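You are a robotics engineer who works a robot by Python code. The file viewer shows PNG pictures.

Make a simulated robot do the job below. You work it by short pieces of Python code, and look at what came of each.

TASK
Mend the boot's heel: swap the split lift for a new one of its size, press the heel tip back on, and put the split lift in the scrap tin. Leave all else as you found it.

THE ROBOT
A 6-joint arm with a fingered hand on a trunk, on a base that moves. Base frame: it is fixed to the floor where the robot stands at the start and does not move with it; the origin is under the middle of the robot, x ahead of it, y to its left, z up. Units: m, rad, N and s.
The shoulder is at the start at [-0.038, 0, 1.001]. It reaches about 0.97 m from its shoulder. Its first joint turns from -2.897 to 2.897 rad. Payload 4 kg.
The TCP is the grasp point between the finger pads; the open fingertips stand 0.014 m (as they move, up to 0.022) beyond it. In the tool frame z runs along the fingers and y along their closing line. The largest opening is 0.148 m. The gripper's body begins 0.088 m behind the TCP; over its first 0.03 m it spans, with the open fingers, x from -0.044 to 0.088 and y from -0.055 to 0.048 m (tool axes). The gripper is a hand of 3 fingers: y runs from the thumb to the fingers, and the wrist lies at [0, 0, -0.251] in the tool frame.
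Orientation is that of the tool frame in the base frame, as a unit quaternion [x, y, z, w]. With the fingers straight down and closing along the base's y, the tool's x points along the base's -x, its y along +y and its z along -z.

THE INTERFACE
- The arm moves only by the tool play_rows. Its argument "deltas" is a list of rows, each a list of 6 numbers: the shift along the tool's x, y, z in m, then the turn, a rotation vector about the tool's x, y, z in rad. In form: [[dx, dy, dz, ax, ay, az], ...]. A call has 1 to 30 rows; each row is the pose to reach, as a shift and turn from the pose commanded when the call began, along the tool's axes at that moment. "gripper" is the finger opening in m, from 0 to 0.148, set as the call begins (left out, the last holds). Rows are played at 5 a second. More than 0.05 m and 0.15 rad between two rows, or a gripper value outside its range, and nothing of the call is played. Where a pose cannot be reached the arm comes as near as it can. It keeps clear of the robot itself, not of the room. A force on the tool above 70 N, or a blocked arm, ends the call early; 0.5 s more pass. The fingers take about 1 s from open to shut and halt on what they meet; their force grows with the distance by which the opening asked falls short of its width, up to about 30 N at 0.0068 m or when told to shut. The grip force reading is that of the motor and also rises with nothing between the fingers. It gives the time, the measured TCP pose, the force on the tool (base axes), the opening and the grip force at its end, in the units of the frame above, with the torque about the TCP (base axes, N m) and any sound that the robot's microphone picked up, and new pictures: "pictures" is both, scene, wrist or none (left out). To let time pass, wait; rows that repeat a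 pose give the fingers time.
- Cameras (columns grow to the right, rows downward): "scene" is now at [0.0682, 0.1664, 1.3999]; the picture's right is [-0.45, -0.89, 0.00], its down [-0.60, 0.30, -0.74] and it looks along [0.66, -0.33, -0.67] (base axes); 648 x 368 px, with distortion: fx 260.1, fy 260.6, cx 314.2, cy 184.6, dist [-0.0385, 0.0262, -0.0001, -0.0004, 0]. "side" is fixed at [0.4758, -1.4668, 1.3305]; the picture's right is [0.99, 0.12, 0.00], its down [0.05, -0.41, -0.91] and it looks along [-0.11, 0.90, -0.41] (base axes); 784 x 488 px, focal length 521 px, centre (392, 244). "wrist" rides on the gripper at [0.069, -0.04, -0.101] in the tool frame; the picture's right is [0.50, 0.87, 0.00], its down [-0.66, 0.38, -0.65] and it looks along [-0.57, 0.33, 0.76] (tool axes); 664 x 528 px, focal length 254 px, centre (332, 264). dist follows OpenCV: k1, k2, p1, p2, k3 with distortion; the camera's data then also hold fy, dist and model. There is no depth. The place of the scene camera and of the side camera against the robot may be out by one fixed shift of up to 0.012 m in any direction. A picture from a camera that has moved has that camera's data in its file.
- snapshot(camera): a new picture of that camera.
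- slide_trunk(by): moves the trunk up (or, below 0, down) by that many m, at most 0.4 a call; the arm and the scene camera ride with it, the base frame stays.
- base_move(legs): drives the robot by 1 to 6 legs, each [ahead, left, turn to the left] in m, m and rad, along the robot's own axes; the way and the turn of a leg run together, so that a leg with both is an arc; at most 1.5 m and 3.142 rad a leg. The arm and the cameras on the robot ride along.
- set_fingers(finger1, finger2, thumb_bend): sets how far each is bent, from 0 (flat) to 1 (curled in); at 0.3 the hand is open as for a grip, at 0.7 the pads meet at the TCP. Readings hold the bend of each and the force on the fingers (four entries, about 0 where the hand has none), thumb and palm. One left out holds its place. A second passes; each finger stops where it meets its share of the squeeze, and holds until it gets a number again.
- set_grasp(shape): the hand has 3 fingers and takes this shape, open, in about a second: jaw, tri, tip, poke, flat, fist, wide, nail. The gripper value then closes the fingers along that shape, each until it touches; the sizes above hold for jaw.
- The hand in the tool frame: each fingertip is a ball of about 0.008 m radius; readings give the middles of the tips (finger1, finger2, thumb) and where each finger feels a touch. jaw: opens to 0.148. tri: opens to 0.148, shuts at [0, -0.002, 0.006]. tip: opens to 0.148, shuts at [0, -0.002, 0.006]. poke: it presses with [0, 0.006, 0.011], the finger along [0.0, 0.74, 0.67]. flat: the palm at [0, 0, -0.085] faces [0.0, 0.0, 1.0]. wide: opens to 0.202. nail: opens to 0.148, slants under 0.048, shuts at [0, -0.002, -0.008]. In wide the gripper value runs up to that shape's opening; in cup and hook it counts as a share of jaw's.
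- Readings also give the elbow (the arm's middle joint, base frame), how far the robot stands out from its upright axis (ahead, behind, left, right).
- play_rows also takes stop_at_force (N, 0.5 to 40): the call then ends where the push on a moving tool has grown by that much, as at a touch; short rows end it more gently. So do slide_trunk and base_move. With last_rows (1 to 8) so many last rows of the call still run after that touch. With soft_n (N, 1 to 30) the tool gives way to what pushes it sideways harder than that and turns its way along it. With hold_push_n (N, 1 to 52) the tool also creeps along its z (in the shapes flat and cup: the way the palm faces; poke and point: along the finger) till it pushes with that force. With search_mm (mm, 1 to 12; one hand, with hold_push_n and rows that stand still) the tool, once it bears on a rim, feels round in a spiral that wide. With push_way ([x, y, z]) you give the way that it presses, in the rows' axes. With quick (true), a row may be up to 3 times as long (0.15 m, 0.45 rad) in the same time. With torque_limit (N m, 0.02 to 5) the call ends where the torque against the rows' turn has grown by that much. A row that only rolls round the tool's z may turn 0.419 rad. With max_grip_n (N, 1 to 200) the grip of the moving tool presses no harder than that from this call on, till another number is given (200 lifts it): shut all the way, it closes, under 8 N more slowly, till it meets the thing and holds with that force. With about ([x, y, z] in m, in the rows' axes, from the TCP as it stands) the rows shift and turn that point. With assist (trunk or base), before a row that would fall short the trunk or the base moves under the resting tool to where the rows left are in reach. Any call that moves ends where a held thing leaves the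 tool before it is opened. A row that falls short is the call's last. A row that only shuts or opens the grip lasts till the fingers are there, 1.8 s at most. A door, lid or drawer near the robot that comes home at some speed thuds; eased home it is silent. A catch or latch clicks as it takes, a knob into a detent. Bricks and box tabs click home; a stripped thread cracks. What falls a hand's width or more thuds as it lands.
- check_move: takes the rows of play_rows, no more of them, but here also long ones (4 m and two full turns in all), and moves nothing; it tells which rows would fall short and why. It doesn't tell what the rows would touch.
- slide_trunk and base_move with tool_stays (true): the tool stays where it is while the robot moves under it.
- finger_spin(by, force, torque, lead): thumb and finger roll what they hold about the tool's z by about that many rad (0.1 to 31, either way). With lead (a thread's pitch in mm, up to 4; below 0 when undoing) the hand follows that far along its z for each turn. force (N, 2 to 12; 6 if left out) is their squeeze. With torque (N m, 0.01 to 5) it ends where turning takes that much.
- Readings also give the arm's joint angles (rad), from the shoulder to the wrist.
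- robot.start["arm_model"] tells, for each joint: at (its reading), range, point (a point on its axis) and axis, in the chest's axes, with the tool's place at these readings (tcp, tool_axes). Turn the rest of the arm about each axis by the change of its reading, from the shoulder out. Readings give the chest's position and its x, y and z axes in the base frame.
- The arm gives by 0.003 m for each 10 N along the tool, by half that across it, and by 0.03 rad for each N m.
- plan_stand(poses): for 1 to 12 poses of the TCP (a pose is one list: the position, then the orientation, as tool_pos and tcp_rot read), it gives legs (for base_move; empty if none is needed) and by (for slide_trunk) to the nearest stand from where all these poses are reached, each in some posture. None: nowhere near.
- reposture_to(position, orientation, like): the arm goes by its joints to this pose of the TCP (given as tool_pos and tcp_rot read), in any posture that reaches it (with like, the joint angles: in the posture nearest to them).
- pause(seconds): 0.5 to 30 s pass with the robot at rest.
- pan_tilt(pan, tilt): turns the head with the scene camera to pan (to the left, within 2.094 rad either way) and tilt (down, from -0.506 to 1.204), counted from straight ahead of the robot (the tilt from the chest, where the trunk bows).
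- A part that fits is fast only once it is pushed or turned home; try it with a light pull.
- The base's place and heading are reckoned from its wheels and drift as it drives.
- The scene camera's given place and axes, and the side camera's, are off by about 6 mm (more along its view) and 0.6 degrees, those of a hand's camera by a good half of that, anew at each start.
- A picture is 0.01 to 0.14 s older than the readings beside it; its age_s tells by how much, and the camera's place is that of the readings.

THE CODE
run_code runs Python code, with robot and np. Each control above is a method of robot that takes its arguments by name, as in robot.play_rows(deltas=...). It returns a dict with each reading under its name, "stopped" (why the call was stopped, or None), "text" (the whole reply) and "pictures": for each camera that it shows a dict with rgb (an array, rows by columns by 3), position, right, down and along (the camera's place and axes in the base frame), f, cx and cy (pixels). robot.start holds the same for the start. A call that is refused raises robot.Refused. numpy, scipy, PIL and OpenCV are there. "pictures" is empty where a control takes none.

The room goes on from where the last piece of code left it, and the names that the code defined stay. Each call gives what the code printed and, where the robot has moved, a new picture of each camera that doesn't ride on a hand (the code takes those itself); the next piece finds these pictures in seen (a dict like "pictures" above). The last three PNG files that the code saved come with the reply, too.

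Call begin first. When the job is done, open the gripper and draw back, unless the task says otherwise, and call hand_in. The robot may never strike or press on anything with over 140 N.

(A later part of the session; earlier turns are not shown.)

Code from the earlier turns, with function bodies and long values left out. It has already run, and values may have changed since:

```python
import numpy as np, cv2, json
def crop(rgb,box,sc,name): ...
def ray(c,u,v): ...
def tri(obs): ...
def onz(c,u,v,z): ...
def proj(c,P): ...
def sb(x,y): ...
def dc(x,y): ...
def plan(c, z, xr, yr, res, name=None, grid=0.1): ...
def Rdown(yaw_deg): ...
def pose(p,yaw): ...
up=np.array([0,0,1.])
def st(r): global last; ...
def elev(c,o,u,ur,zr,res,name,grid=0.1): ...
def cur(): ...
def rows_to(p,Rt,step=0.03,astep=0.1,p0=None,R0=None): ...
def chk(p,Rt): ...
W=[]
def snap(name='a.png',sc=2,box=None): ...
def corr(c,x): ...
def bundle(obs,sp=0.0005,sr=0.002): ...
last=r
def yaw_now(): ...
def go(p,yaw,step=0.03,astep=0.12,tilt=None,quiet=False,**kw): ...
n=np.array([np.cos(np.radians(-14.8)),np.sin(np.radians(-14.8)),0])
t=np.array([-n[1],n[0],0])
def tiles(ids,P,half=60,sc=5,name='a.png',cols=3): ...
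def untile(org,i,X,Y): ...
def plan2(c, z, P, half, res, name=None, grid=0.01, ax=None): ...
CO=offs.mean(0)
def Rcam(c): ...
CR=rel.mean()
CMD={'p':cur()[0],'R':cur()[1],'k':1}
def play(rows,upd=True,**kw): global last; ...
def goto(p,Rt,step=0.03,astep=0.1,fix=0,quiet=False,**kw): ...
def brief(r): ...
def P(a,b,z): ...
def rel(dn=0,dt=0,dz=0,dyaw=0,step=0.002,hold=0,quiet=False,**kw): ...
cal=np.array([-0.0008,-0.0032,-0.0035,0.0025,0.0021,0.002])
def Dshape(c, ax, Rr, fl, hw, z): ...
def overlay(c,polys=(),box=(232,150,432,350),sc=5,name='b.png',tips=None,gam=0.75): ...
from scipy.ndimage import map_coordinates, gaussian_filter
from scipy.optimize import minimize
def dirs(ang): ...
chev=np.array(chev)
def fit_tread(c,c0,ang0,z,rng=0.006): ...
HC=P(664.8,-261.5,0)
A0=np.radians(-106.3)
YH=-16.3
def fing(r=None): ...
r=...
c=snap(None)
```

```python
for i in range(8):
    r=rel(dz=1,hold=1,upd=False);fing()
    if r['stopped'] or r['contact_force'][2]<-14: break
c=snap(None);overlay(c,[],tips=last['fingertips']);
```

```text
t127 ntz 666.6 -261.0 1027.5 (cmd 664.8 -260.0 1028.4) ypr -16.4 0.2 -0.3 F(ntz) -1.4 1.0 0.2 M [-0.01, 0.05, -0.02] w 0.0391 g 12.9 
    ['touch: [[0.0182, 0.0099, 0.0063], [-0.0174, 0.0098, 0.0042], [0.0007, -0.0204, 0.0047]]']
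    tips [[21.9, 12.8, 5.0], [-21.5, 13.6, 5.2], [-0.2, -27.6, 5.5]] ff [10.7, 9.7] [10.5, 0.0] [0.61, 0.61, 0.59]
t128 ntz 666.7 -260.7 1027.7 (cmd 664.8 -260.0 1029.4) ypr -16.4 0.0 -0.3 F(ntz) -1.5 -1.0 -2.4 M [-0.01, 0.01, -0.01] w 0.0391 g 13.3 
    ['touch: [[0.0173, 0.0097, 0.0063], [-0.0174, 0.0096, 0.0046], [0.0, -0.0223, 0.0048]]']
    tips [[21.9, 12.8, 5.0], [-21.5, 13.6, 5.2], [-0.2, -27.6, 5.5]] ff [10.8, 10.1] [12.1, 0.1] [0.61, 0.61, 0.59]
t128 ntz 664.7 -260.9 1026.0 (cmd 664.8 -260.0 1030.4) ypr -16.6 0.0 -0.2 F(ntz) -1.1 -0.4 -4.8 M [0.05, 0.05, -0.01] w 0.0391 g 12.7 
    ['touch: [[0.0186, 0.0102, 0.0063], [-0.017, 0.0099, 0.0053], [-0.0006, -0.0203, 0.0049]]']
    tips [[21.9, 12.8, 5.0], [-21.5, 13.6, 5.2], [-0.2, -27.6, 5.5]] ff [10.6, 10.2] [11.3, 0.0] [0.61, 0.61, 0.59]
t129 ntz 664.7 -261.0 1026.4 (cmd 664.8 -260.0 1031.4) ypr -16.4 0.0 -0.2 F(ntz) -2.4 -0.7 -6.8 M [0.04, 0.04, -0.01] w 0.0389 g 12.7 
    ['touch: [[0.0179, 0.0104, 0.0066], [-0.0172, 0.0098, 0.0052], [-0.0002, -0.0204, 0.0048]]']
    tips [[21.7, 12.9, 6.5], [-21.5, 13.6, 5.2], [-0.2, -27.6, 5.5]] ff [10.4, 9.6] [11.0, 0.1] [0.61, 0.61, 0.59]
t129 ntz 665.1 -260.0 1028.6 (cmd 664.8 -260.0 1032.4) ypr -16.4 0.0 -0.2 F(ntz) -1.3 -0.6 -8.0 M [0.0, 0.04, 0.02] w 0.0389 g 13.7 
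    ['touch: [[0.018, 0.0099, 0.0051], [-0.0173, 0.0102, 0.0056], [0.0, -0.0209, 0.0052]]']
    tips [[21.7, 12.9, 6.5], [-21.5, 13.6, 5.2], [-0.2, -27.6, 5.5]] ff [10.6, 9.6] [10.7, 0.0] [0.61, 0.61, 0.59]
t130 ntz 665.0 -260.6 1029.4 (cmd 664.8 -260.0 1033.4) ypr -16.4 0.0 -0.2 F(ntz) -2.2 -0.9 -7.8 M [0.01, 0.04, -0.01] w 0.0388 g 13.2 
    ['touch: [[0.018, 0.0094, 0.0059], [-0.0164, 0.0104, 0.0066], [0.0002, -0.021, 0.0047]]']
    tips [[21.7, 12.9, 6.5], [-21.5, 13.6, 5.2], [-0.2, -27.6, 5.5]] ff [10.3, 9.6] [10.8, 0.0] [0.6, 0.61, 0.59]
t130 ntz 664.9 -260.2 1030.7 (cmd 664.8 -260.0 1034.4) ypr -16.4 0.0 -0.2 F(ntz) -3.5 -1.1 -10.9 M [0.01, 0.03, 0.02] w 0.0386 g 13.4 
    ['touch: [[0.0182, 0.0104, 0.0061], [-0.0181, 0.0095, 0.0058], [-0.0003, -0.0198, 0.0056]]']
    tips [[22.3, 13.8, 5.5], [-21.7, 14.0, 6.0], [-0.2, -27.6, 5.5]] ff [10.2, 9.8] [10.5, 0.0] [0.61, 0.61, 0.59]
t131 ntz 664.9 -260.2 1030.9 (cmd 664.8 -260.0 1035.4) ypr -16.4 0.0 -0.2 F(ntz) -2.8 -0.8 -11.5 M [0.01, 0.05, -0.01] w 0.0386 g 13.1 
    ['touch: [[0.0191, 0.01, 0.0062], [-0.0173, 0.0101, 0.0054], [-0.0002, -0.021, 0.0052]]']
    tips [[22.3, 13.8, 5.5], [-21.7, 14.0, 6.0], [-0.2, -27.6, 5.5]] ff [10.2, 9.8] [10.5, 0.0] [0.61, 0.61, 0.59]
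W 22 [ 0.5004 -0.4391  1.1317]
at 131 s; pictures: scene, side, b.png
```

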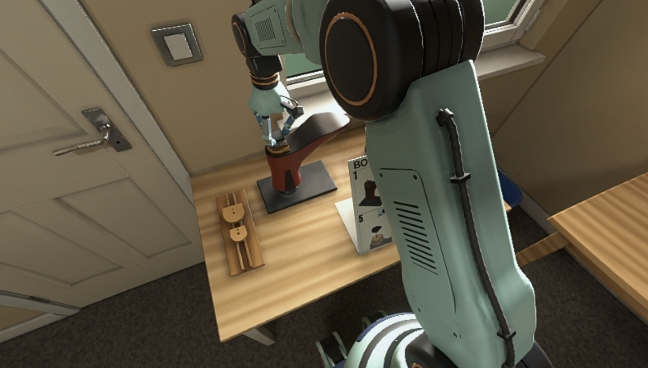

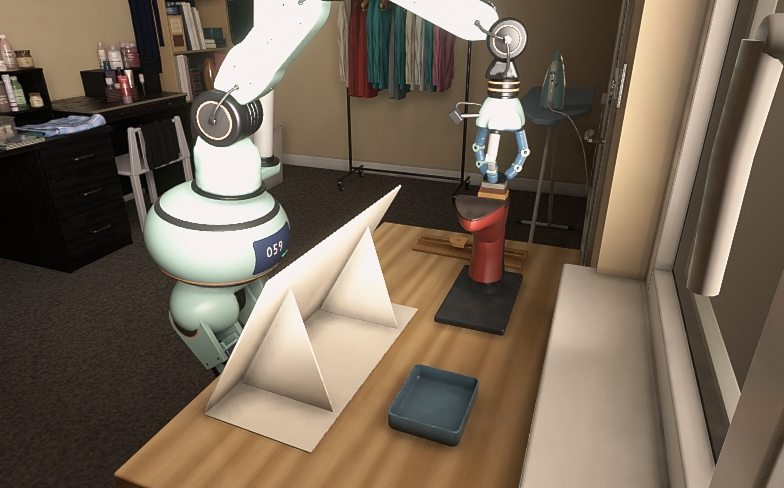

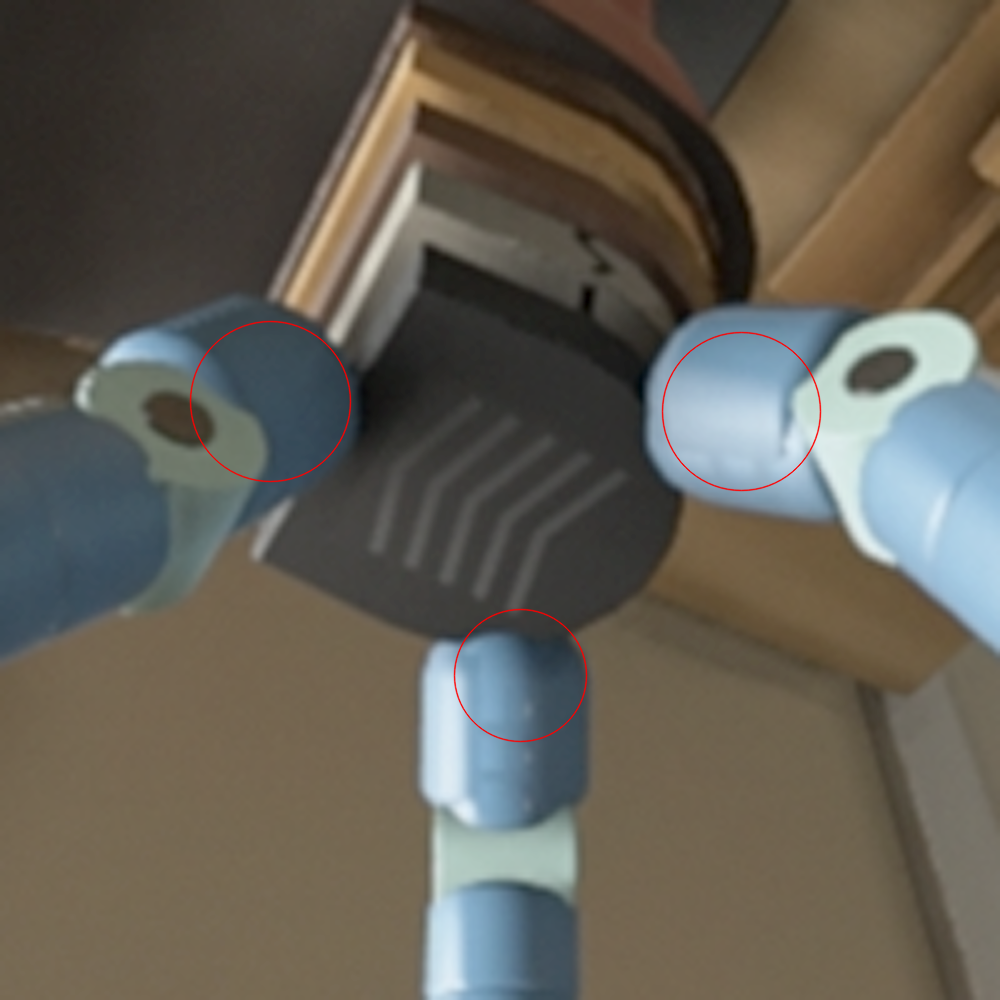

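```python
r=rel(dn=-1.3,dt=-0.4,hold=2,upd=False)
for i in range(8):
    F=np.array(last['contact_force'])
    r=rel(dn=np.clip(0.2*F@n,-.5,.5),dt=np.clip(0.2*F@t,-.5,.5),dz=1,hold=1,upd=False)
    if r['stopped'] or r['contact_force'][2]<-15: break
c=snap(None);overlay(c,[],tips=last['fingertips']);
```

```text
t132 ntz 664.3 -260.6 1030.2 (cmd 663.5 -260.4 1035.4) ypr -16.4 0.0 -0.2 F(ntz) -0.9 -0.2 -11.1 M [0.02, 0.02, 0.01] w 0.0385 g 12.9 
    ['mean force: [-1.48, -0.71, -11.18]', 'touch: [[0.0169, 0.0097, 0.0055], [-0.0175, 0.0101, 0.0062], [-0.0001, -0.0209, 0.0044]]']
t132 ntz 664.2 -260.4 1035.5 (cmd 663.3 -260.4 1036.4) ypr -16.4 -0.2 -0.4 F(ntz) 0.0 0.2 -0.5 M [0.03, 0.03, 0.0] w 0.0386 g 13.4 
    ['touch: [[0.0167, 0.0107, 0.0056], [-0.0173, 0.0097, 0.0061], [-0.0003, -0.0209, 0.0045]]', 'heard: pop']
t133 ntz 662.2 -259.9 1036.3 (cmd 663.3 -260.4 1037.4) ypr -16.4 -0.1 -0.4 F(ntz) 0.1 0.0 -0.3 M [-0.01, -0.02, -0.04] w 0.0384 g 13.1 
    ['touch: [[0.0165, 0.011, 0.0056], [-0.0181, 0.0093, 0.0057], [-0.0004, -0.0211, 0.0045]]']
t134 ntz 664.0 -261.0 1037.4 (cmd 663.3 -260.4 1038.4) ypr -16.4 -0.1 -0.4 F(ntz) -0.5 0.2 -0.2 M [0.02, 0.0, 0.03] w 0.0384 g 13.2 
    ['touch: [[0.0166, 0.0097, 0.0059], [-0.0184, 0.011, 0.0061], [-0.0001, -0.0201, 0.005]]']
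t134 ntz 664.4 -259.7 1038.9 (cmd 663.2 -260.4 1039.4) ypr -16.4 -0.1 -0.4 F(ntz) 0.9 -0.6 -0.3 M [-0.01, -0.03, 0.01] w 0.0384 g 13.2 
    ['touch: [[0.0168, 0.0102, 0.0067], [-0.0175, 0.0107, 0.006], [0.0008, -0.0209, 0.0056]]']
t135 ntz 663.5 -260.7 1040.6 (cmd 663.4 -260.5 1040.4) ypr -16.4 -0.1 -0.4 F(ntz) 0.6 0.8 0.0 M [-0.01, -0.01, -0.03] w 0.0384 g 13.1 
    ['touch: [[0.0161, 0.0102, 0.0053], [-0.0174, 0.0118, 0.0057], [-0.0004, -0.0213, 0.0051]]']
t135 ntz 664.0 -260.4 1041.3 (cmd 663.5 -260.3 1041.4) ypr -16.4 -0.1 -0.4 F(ntz) -0.9 -0.0 -0.2 M [0.02, 0.01, 0.03] w 0.0384 g 13.4 
    ['touch: [[0.0175, 0.0101, 0.0057], [-0.0184, 0.0108, 0.0064], [0.0004, -0.0209, 0.0053]]']
t136 ntz 663.9 -259.7 1042.5 (cmd 663.3 -260.3 1042.4) ypr -16.4 -0.1 -0.4 F(ntz) 0.3 -0.2 -0.6 M [0.01, 0.01, 0.0] w 0.0383 g 12.8 
    ['touch: [[0.0184, 0.0109, 0.0058], [-0.0179, 0.01, 0.0058], [-0.0008, -0.0215, 0.005]]']
t136 ntz 663.6 -260.2 1042.2 (cmd 663.4 -260.4 1043.4) ypr -16.4 -0.1 -0.4 F(ntz) 0.4 -1.1 0.4 M [0.03, -0.02, -0.02] w 0.0383 g 12.9 
    ['touch: [[0.0168, 0.0114, 0.0051], [-0.0181, 0.0098, 0.0057], [0.0007, -0.0209, 0.0038]]']
W 23 [ 0.4983 -0.4387  1.1439]
at 136 s; pictures: scene, side, b.png
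```

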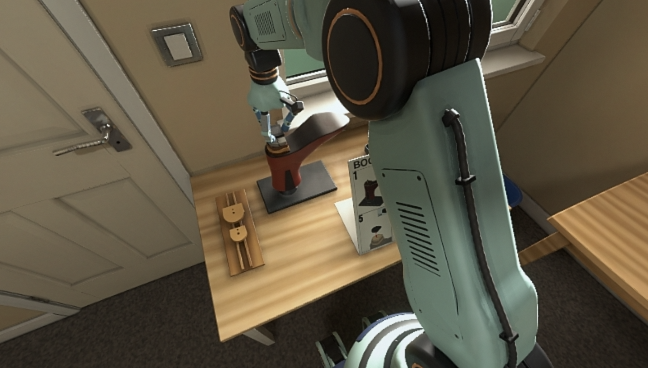

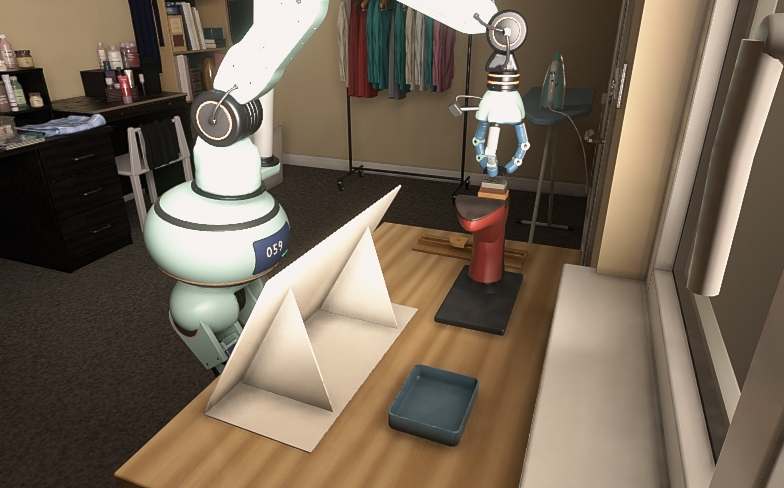

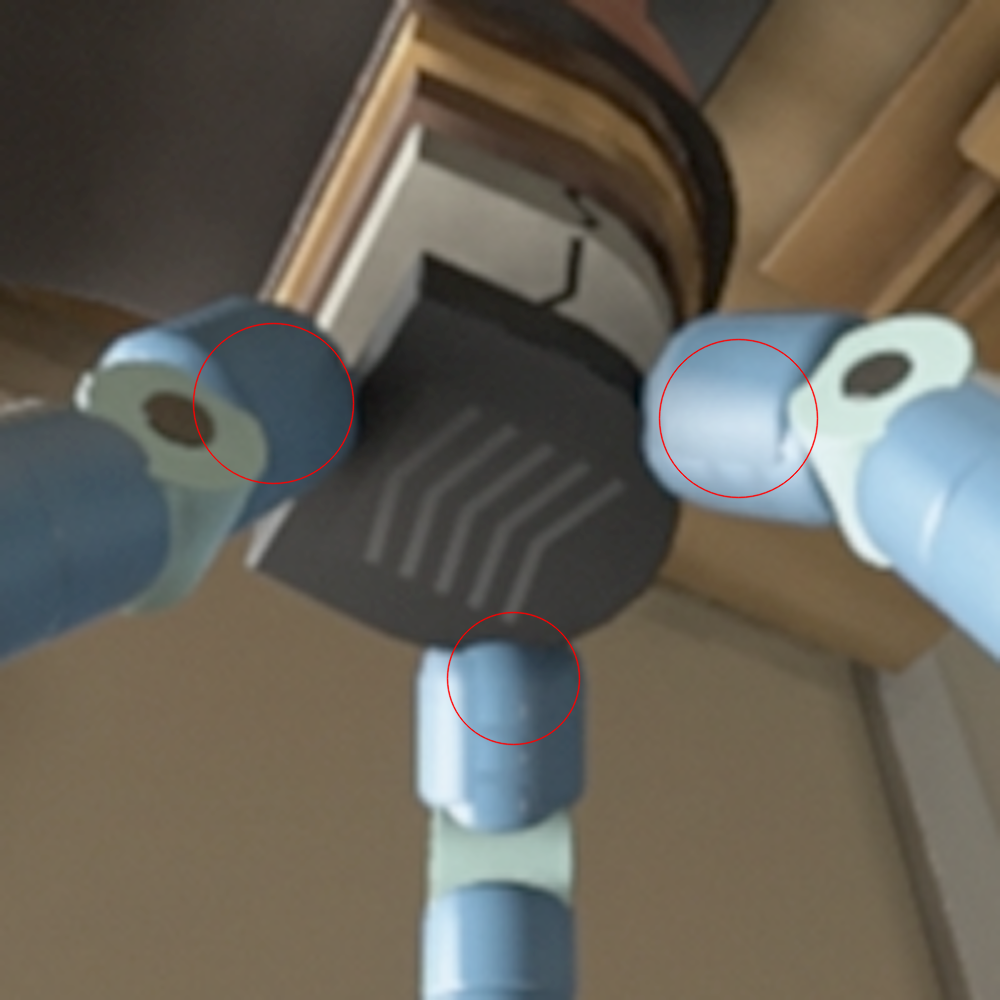

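```python
_brief=brief
def brief(r):
    r=dict(r);r['text']='\n'.join(l for l in r['text'].split('\n') if not l.startswith('touch'));_brief(r)
rel(dz=25,step=0.004)
c=snap(None);overlay(c,[],box=(232,100,432,300),name='a.png')
d=robot.snapshot(camera='side')['pictures']['side'];crop(d['rgb'],(455,130,535,210),10,'b.png')
go(P(664,-260,1085),YH,step=0.01)
def chkpath(pts):
    rows=[];p0,R0=CMD['p'],CMD['R']
    for p,y in pts:
        rows.append(list(map(float,np.r_[R0.inv().apply(p-p0),(R0.inv()*Rdown(y)).as_rotvec()])))
    print(robot.check_move(deltas=rows)['text'].split('\n')[0])
chkpath([(P(560,-150,1085),30),(P(472,-78,1050),73.1),(P(472,-78,900),73.1),(P(472,-78,790),73.1)])
```

```text
t138 ntz 664.9 -260.2 1068.3 (cmd 663.6 -260.4 1068.4) ypr -16.4 -0.1 -0.4 F(ntz) -0.3 -0.4 -0.4 M [-0.04, 0.03, -0.01] w 0.038 g 13.4 
W 24 [ 0.4995 -0.4399  1.1687]
t139 ntz 663.8 -261.7 1083.2 (cmd 664.0 -260.2 1084.8) ypr -16.0 -0.0 0.3 F(ntz) 0.2 -0.3 -0.6 M [0.03, 0.0, 0.0] w 0.038 g 13.2 
every row is in reach
at 139 s; pictures: scene, side, a.png, b.png
```

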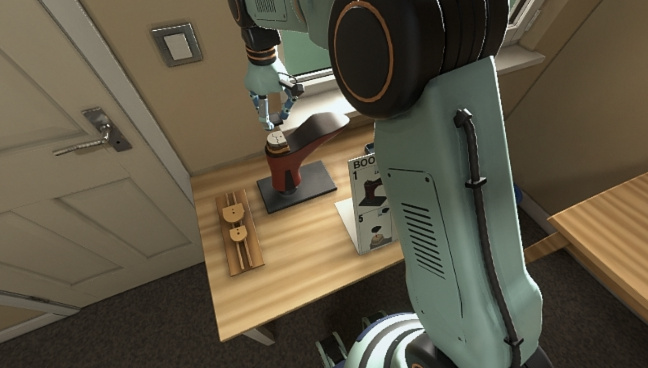

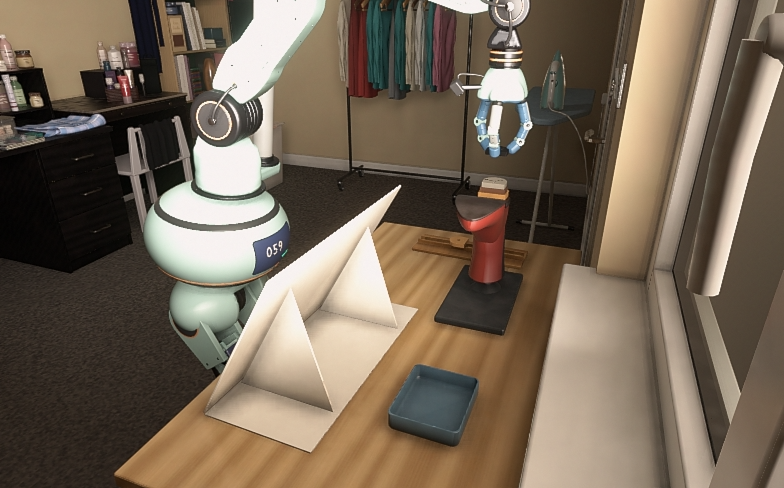

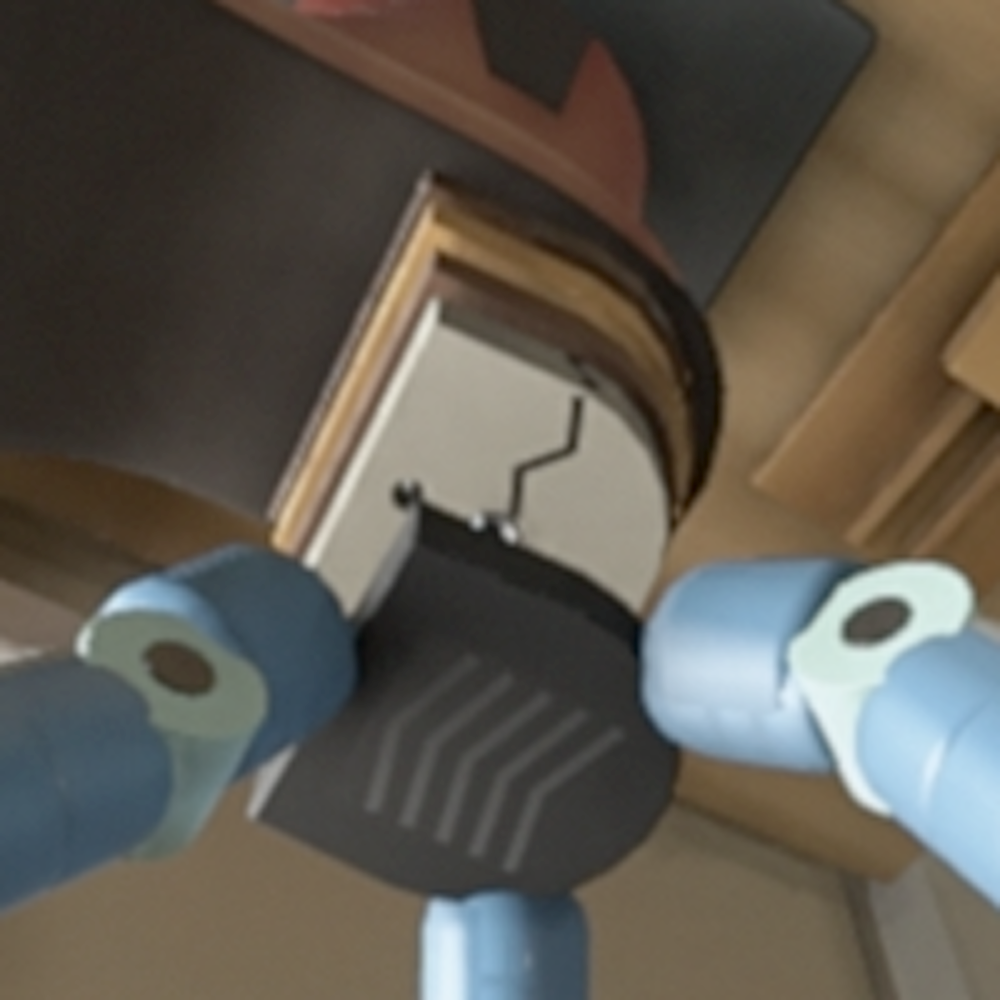

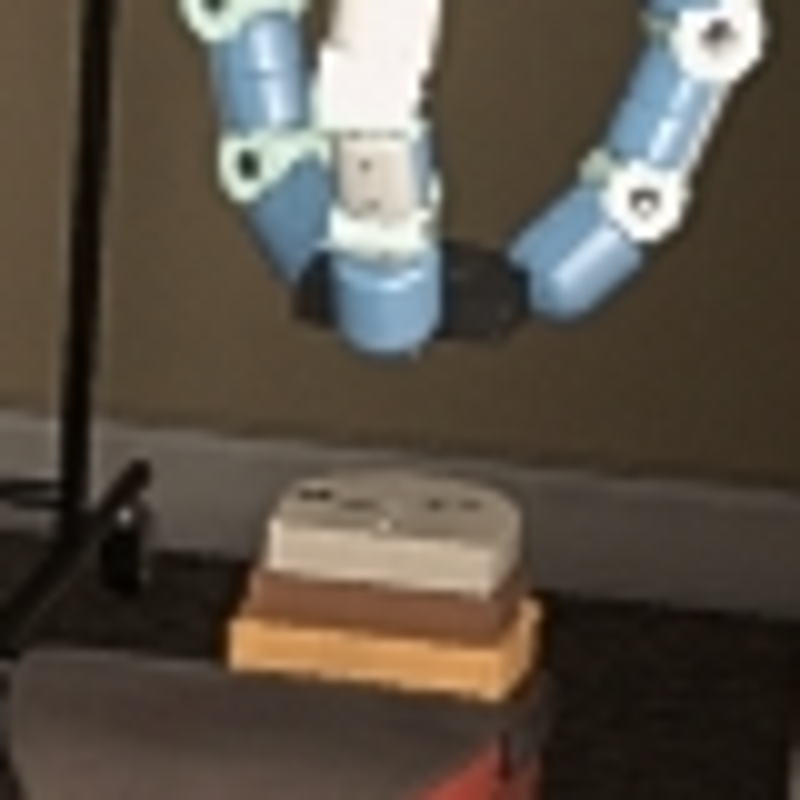

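```python
YK=73.1
def rack_t(nn): return -81.3-0.033*(nn-552.6)
go(P(560,-150,1085),30,step=0.02)
go(P(471.5,rack_t(471.5),1040),YK,step=0.02)
go(P(471.5,rack_t(471.5),830),YK,step=0.02)
go(P(471.5,rack_t(471.5),812),YK,step=0.006)
c=snap('a.png')
rails=[np.array([P(451,rack_t(451)+s1,781),P(730,rack_t(730)+s1,781),P(730,rack_t(730)+s2,781),P(451,rack_t(451)+s2,781)]) for s1,s2 in [(8.8,14.5),(-8.8,-14.5)]]
overlay(c,rails+[Dshape(P(474,rack_t(474),0),dirs(np.radians(-16.9))[0],.021,.0186,.0197,.781)],box=(232,120,432,320));
```

```text
t141 ntz 558.2 -149.6 1086.4 (cmd 559.6 -149.9 1085.4) ypr 30.4 0.1 -0.1 F(ntz) 0.7 -0.3 -0.1 M [0.01, -0.02, -0.01] w 0.038 g 13.6 
t143 ntz 473.0 -79.4 1039.5 (cmd 471.9 -78.8 1039.9) ypr 73.4 0.2 0.1 F(ntz) -0.7 0.6 -0.6 M [0.03, -0.02, 0.06] w 0.038 g 12.2 
t145 ntz 472.0 -80.3 833.3 (cmd 471.6 -79.0 830.8) ypr 73.1 -0.1 0.2 F(ntz) 0.3 0.7 -0.1 M [0.01, 0.02, -0.02] w 0.0382 g 12.9 
t146 ntz 471.9 -78.0 812.9 (cmd 471.5 -78.6 812.1) ypr 73.1 -0.0 0.2 F(ntz) -0.8 0.9 -0.7 M [-0.01, 0.02, 0.01] w 0.0378 g 12.7 
W 25 [ 0.4543 -0.2748  0.9119]
at 146 s; pictures: scene, side, a.png, b.png
```

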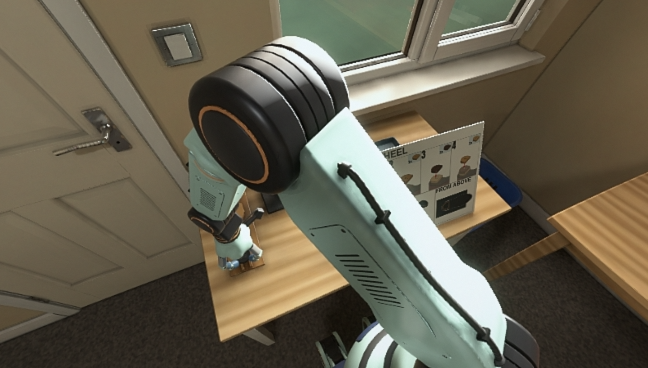

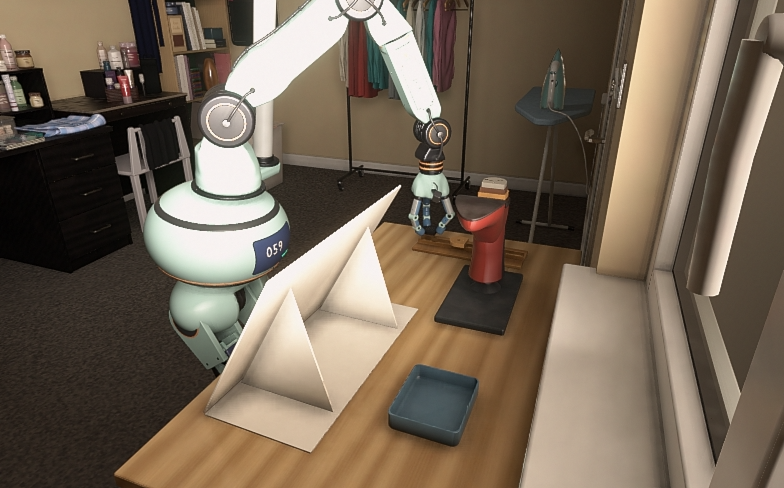

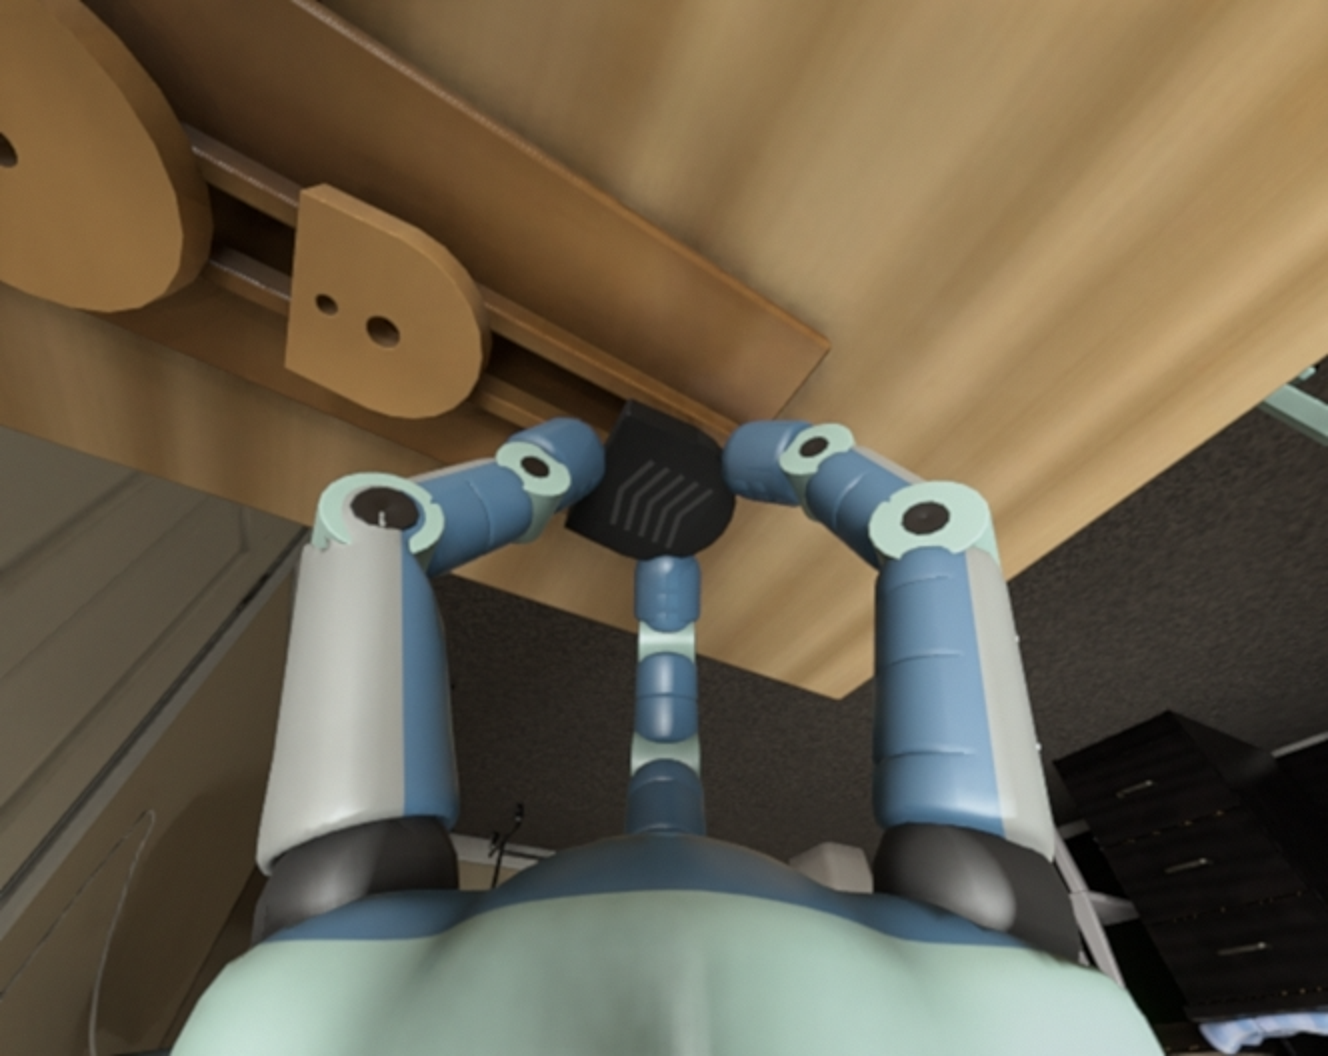

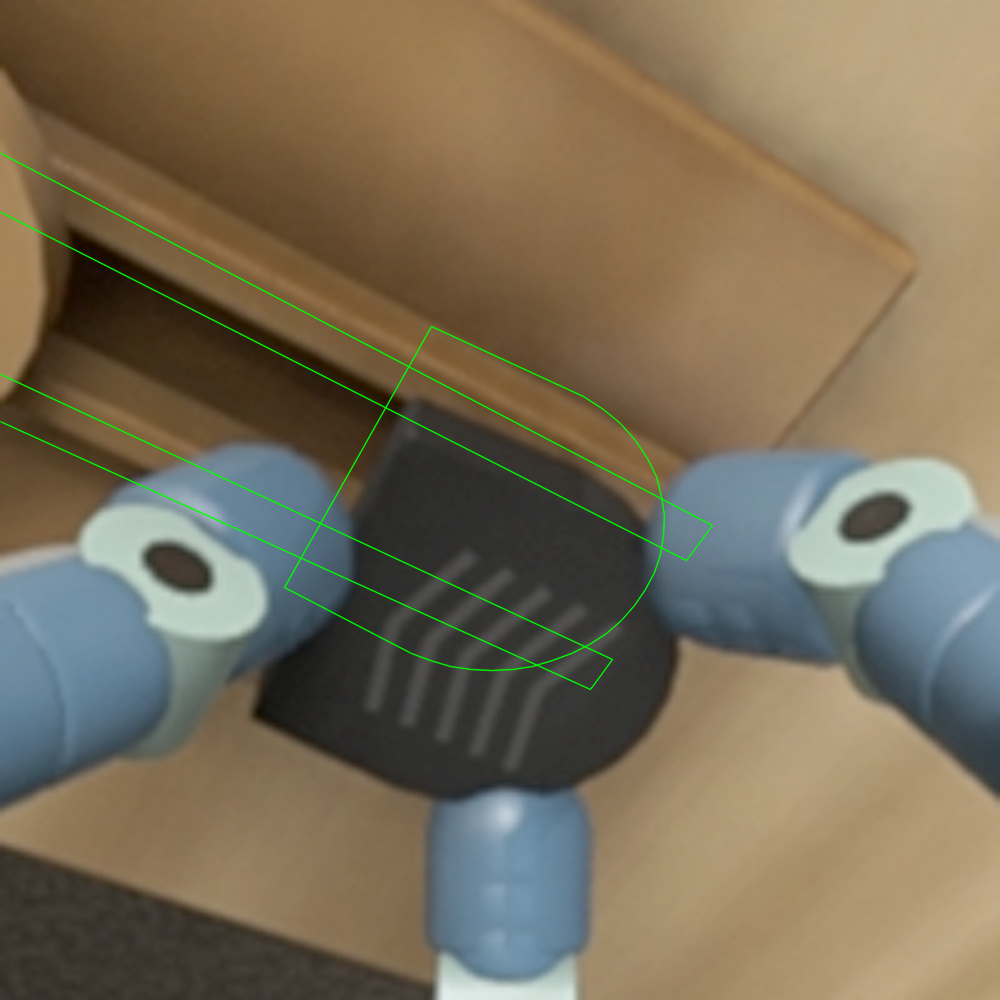

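```python
def Fz(r):
    m=[l for l in r['text'].split('\n') if l.startswith('mean force')]
    return np.array(eval(m[0].split(':')[1])) if m else np.array(r['contact_force'])
def down_until(fmax,nmax,dz=1,quiet=True):
    for i in range(nmax):
        r=rel(dz=-dz,hold=2,quiet=True,upd=False);F=Fz(r)
        print('cmd z %.1f meas %.1f F %.1f %.1f %.1f'%(CMD['p'][2]*1e3,r['tool_pos'][2]*1e3,F@n,F@t,F[2]),[l for l in r['text'].split('\n') if 'heard' in l] or '',r['stopped'] or '')
        if F[2]>fmax or r['stopped'] or np.hypot(F[0],F[1])>6: break
    return r
go(P(471.5,rack_t(471.5)-1,803),YK,step=0.003)
r=down_until(1.5,16);brief(r)
c=snap(None);overlay(c,rails,box=(232,120,432,320));
```

```text
t148 ntz 472.8 -79.6 802.9 (cmd 471.6 -79.6 803.0) ypr 73.1 -0.1 0.2 F(ntz) -0.8 0.1 -0.2 M [0.01, -0.03, 0.01] w 0.0378 g 12.7 
cmd z 802.0 meas 801.1 F -0.3 0.4 -0.6  
cmd z 801.0 meas 800.3 F -0.1 -0.1 0.1  
cmd z 800.0 meas 799.5 F 0.2 -0.0 0.0  
cmd z 799.0 meas 798.7 F -0.1 -0.3 -0.6  
cmd z 798.0 meas 797.5 F -0.1 0.7 -0.3  
cmd z 797.0 meas 797.0 F 0.1 0.0 -0.5  
cmd z 796.0 meas 795.1 F 0.1 -0.5 -0.3  
cmd z 795.0 meas 794.6 F 0.2 0.1 0.4  
cmd z 794.0 meas 792.3 F 0.1 0.3 -0.2  
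cmd z 793.0 meas 792.2 F 0.3 0.2 -0.6  
cmd z 792.0 meas 791.7 F -0.3 0.3 0.8  
cmd z 791.0 meas 792.2 F -0.0 0.4 2.5  
t156 ntz 471.1 -79.5 792.2 (cmd 471.6 -79.6 791.0) ypr 73.1 -0.2 0.3 F(ntz) 1.1 -0.2 2.6 M [-0.03, -0.08, 0.02] w 0.0383 g 12.7 
    ['mean force: [0.08, 0.38, 2.51]']
W 26 [ 0.4529 -0.2749  0.8932]
at 156 s; pictures: scene, side, b.png
```

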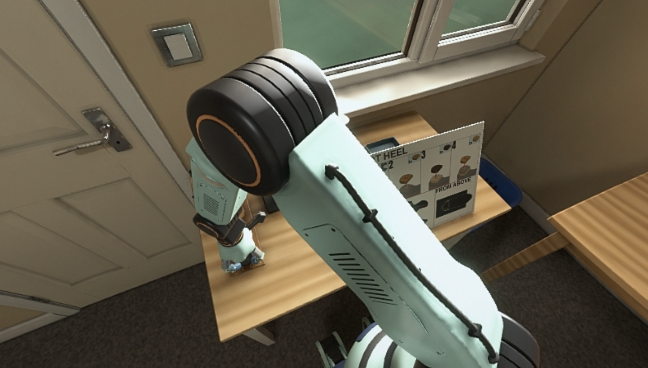

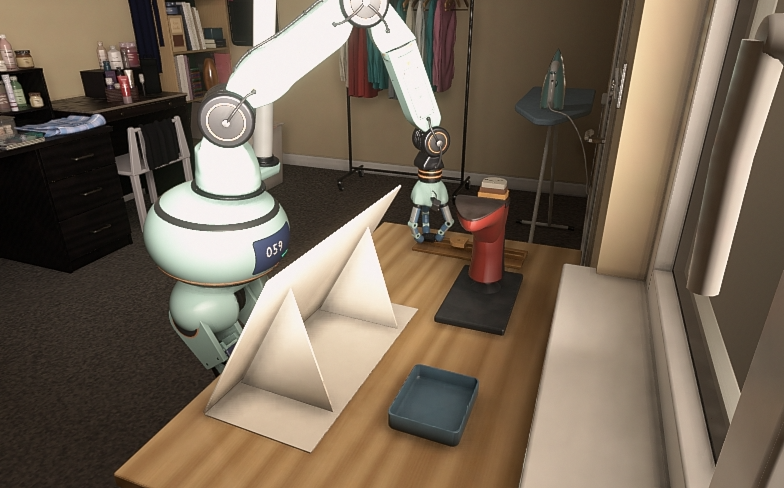

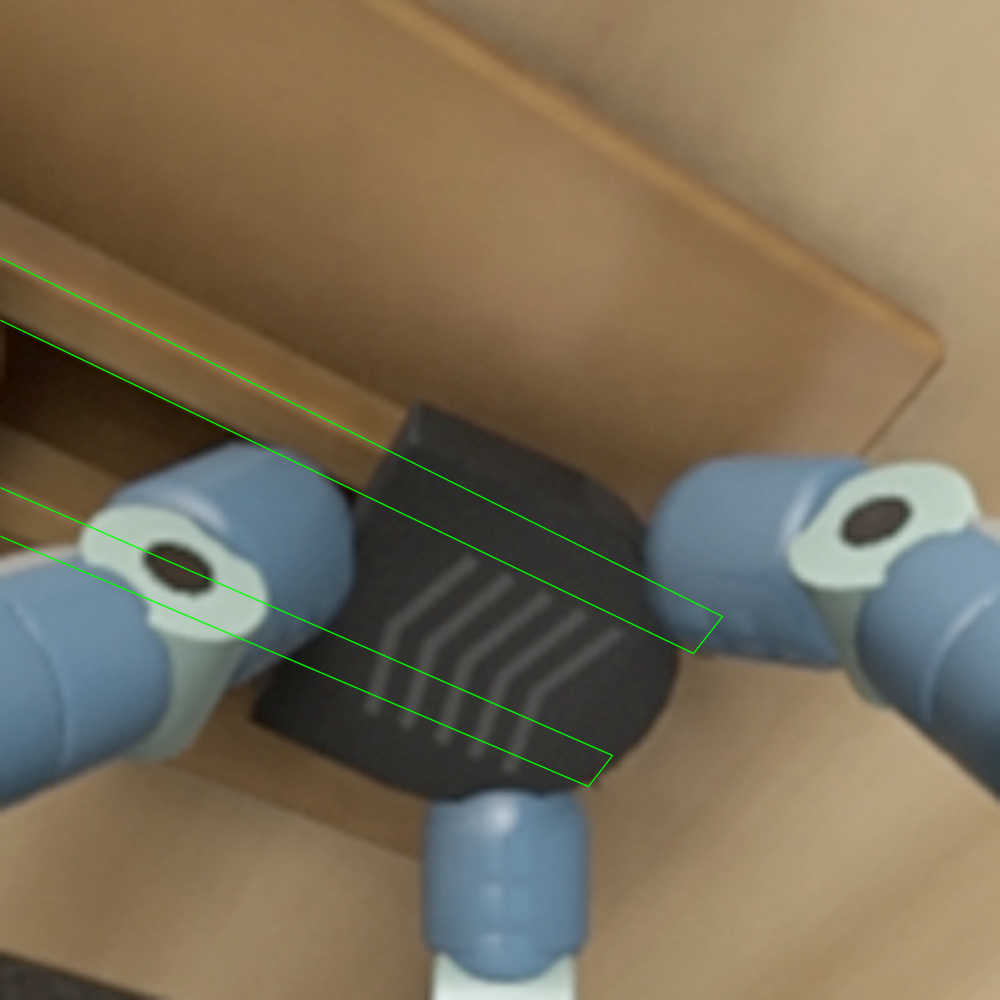

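```python
rel(dz=0.8,upd=False)
r=play([[0]*6]*4,gripper=0.052);brief(r)
rel(dz=20,step=0.004)
c=snap(None);TC,TA=fit_tread(c,P(474,-79.6,0),np.radians(-16.9),0.7891);overlay(c,rails,box=(232,120,432,320),name='a.png')
go(P(472,-79,1040),YK,step=0.035)
go(P(560,-150,1085),30,step=0.03,gripper=0.09)
go(P(664.8,-260,1075),YH,step=0.03)
go(P(664.8,-260,1040),YH,step=0.01)
c=snap(None);i1=len(W)-1
go(P(664.8,-260,1040),YH-90);c=snap(None)
go(P(664.8,-260,1040),YH+60);c=snap(None)
org=tiles([i1,i1+1,i1+2],HC+up*1.012,half=55,sc=5,name='b.png');print(org)
```

```text
t157 ntz 471.3 -79.1 792.1 (cmd 471.6 -79.6 791.8) ypr 73.1 -0.2 0.1 F(ntz) -0.1 -0.5 2.1 M [-0.02, -0.09, 0.0] w 0.0383 g 13.3 
t158 ntz 471.6 -79.8 791.2 (cmd 471.6 -79.6 791.8) ypr 73.1 -0.1 0.2 F(ntz) -0.0 -0.7 -0.3 M [0.01, 0.03, 0.0] w 0.0537 g 0.1 
    ['mean force: [-0.21, -0.52, 0.9]']
t160 ntz 472.3 -79.4 811.8 (cmd 471.7 -79.6 811.8) ypr 73.0 0.2 -0.1 F(ntz) 0.2 -0.3 -1.6 M [-0.01, -0.03, 0.02] w 0.0537 g 0.1 
W 27 [ 0.4542 -0.2748  0.9135]
tread n,t 472.9 -79.7 ang -17.1 score 20.8 | rel. to tool n,t,z [  1.2   0.9 -23.1]
t162 ntz 473.7 -78.3 1039.9 (cmd 472.4 -78.8 1040.0) ypr 73.0 0.0 -0.2 F(ntz) 0.1 -0.2 -0.3 M [0.0, 0.01, -0.04] w 0.0537 g 0.1 
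t164 ntz 559.7 -149.7 1084.6 (cmd 559.9 -149.9 1084.9) ypr 29.8 0.1 0.3 F(ntz) -0.1 -0.7 -0.4 M [0.03, -0.01, -0.02] w 0.0891 g 0.0 
t166 ntz 665.0 -257.1 1076.0 (cmd 664.9 -259.3 1075.2) ypr -16.1 -0.2 -0.1 F(ntz) -0.4 -0.2 0.5 M [-0.01, 0.0, 0.0] w 0.0893 g 0.0 
t167 ntz 663.2 -259.9 1039.9 (cmd 664.4 -260.0 1040.0) ypr -16.1 -0.1 -0.0 F(ntz) 0.6 -0.3 0.6 M [-0.01, 0.0, 0.01] w 0.0893 g 0.0 
W 28 [ 0.4984 -0.4401  1.1403]
t170 ntz 664.1 -259.1 1039.1 (cmd 664.7 -259.9 1039.9) ypr -106.6 0.2 -0.3 F(ntz) -0.4 -0.4 0.4 M [-0.04, -0.01, -0.01] w 0.0893 g 0.1 
W 29 [ 0.5581 -0.345   1.1402]
t175 ntz 664.0 -260.2 1039.7 (cmd 664.7 -260.0 1040.0) ypr 43.9 0.1 0.3 F(ntz) 0.1 -0.1 0.1 M [0.02, -0.01, -0.02] w 0.0893 g 0.0 
W 30 [ 0.5542 -0.4982  1.14  ]
{28: (np.int64(275), np.int64(168), 0, 0, 5), 29: (np.int64(277), np.int64(168), 550, 0, 5), 30: (np.int64(277), np.int64(167), 1100, 0, 5)}
at 175 s; pictures: scene, side, a.png, b.png
```

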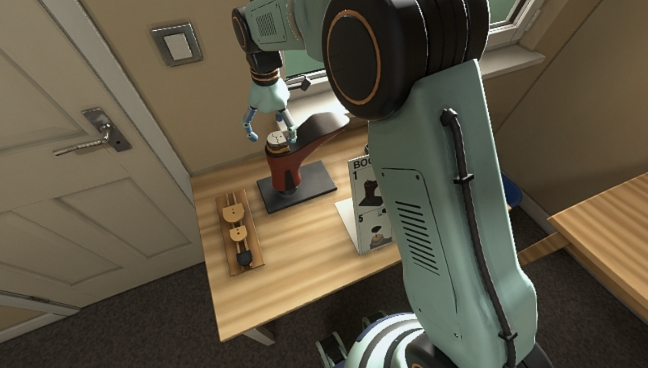

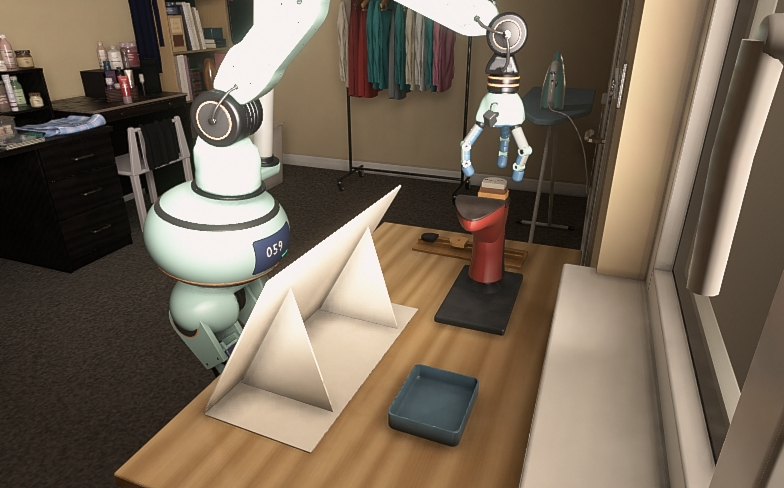

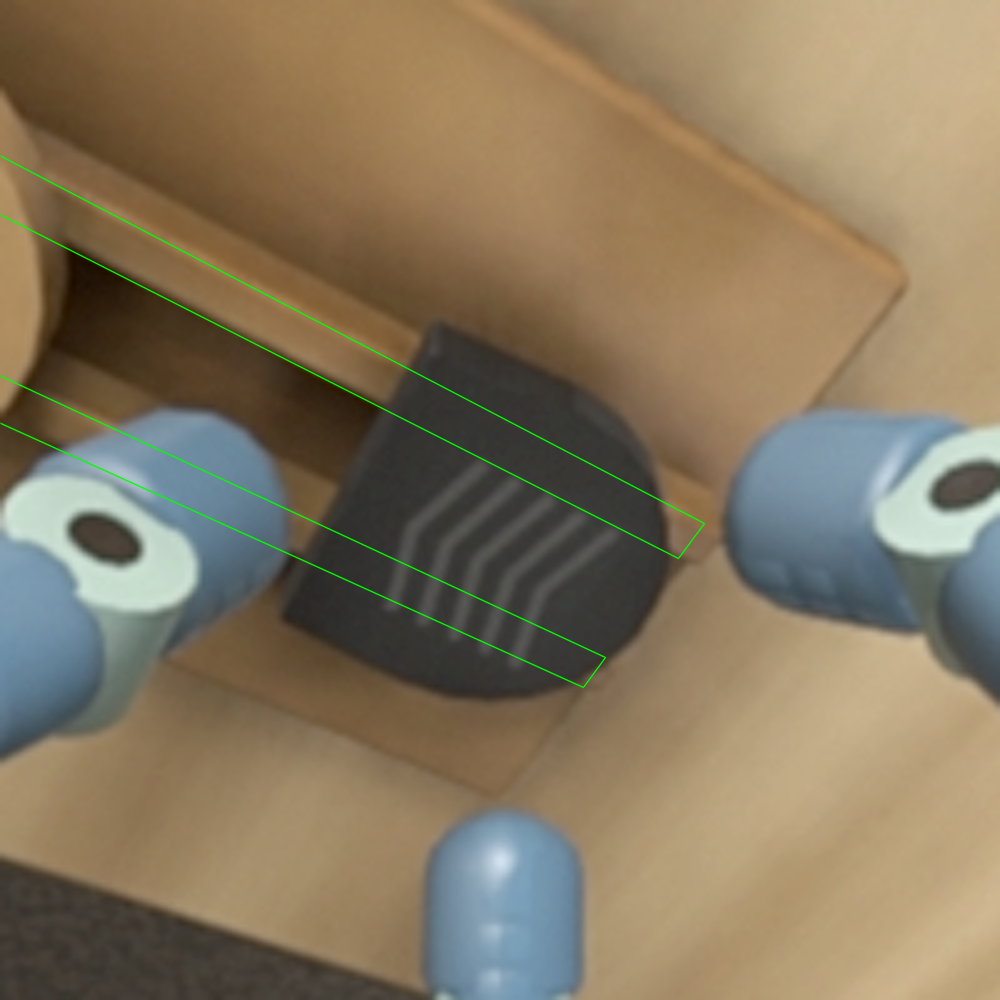

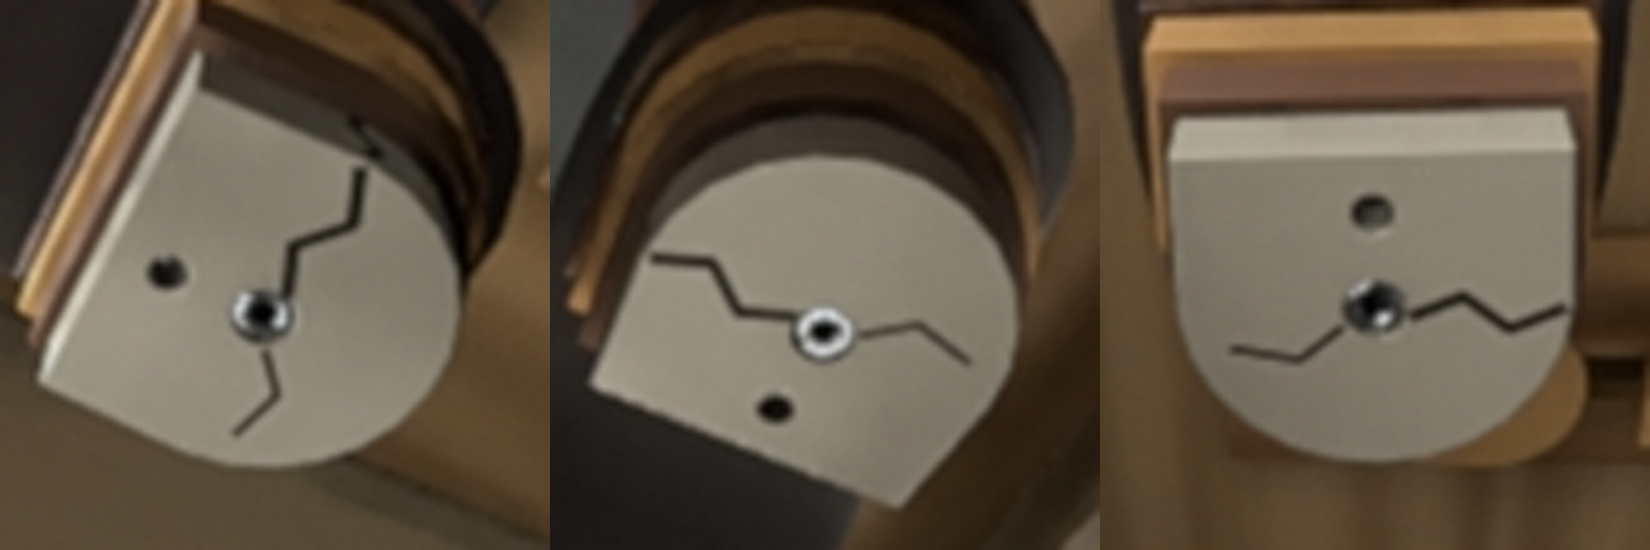

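```python
def toolpose(c):
    Rt=Rcam(c)*CR.inv();return c['position']-Rt.apply(CO),Rt
def ntz(p): return (np.array([p@n,p@t,p[2]])*1e3).round(1)
raw3={28:dict(T=(262,314),S=(166,274),Q=(203,88),U=(39,382)),29:dict(T=(824,332),S=(775,409),Q=(590,385),U=(899,508)),30:dict(T=(1374,307),S=(1372,213),Q=(1575,152),U=(1170,164))}
for k in 'TSQU':
    print(k,[ntz(onz(corr(W[i],cal),*untile(org,i,*raw3[i][k]),1.0152)) for i in raw3],ntz(tri([(corr(W[i],cal),*untile(org,i,*raw3[i][k])) for i in raw3])[0]))
go(P(664.8,-260,1040),YH,gripper=0.06)
go(P(664.6,-260.3,1026),YH,step=0.004)
go(P(664.6,-260.3,1017.3),YH,step=0.003)
c=snap(None)
r=play([[0]*6]*2,gripper=0.053);brief(r);fing()
r=play([[0]*6]*8,gripper=0.0,max_grip_n=4);_brief(r);fing()
c=snap(None);overlay(c,[]);
```

```text
T [array([ 664.6, -263.6, 1015.2]), array([ 665.1, -262.7, 1015.2]), array([ 665.1, -263.8, 1015.2])] [ 665.2 -263.3 1014.3]
S [array([ 665. , -275.9, 1015.2]), array([ 665.1, -275.8, 1015.2]), array([ 665.1, -276. , 1015.2])] [ 665.1 -275.9 1015. ]
Q [array([ 643. , -281.9, 1015.2]), array([ 643.5, -283.2, 1015.2]), array([ 643.3, -282.7, 1015.2])] [ 643.2 -282.5 1015.5]
U [array([ 686.3, -283. , 1015.2]), array([ 687.2, -282.8, 1015.2]), array([ 686.5, -282.4, 1015.2])] [ 686.6 -282.7 1015.3]
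t178 ntz 663.5 -261.3 1039.8 (cmd 664.7 -260.1 1040.0) ypr -16.2 0.1 -0.2 F(ntz) -0.0 0.5 -0.6 M [0.02, 0.0, 0.01] w 0.0599 g 0.1 
t179 ntz 664.2 -262.1 1024.7 (cmd 664.6 -260.5 1025.9) ypr -16.2 0.1 -0.2 F(ntz) -0.4 -0.7 -0.3 M [0.0, -0.04, -0.03] w 0.0602 g 0.0 
t180 ntz 664.6 -260.2 1017.1 (cmd 664.6 -260.3 1017.3) ypr -16.2 0.1 -0.2 F(ntz) 0.1 -0.1 1.0 M [0.01, -0.01, 0.0] w 0.0602 g 0.1 
W 31 [ 0.5001 -0.4406  1.1185]
t181 ntz 664.4 -260.2 1017.3 (cmd 664.6 -260.3 1017.3) ypr -16.2 0.1 -0.2 F(ntz) -0.3 0.0 -0.8 M [-0.01, -0.01, 0.01] w 0.052 g 0.0 
    ['mean force: [-0.12, 0.12, -0.11]']
    tips [[29.9, 16.3, 6.0], [-29.8, 18.2, 5.5], [0.2, -34.2, 5.4]] ff [0.0, 0.0] [0.0, 0.0] [0.56, 0.56, 0.56]
t183 ntz 664.4 -260.3 1017.3 (cmd 664.6 -260.3 1017.3) ypr -16.2 0.1 -0.2 F(ntz) 0.1 -1.2 -0.6 M [0.02, -0.02, 0.0] w 0.0405 g 4.0 
    ['mean force: [0.19, -0.28, 0.25]', 'touch: [[0.0198, 0.0112, 0.0055], [-0.0197, 0.0114, 0.006], [0.0002, -0.0222, 0.006]]']
    tips [[25.2, 14.9, 5.7], [-25.1, 14.6, 6.2], [-0.2, -28.3, 6.1]] ff [3.5, 3.9] [4.6, 0.1] [0.59, 0.58, 0.59]
W 32 [ 0.4999 -0.4407  1.1187]
at 183 s; pictures: scene, side, b.png
```

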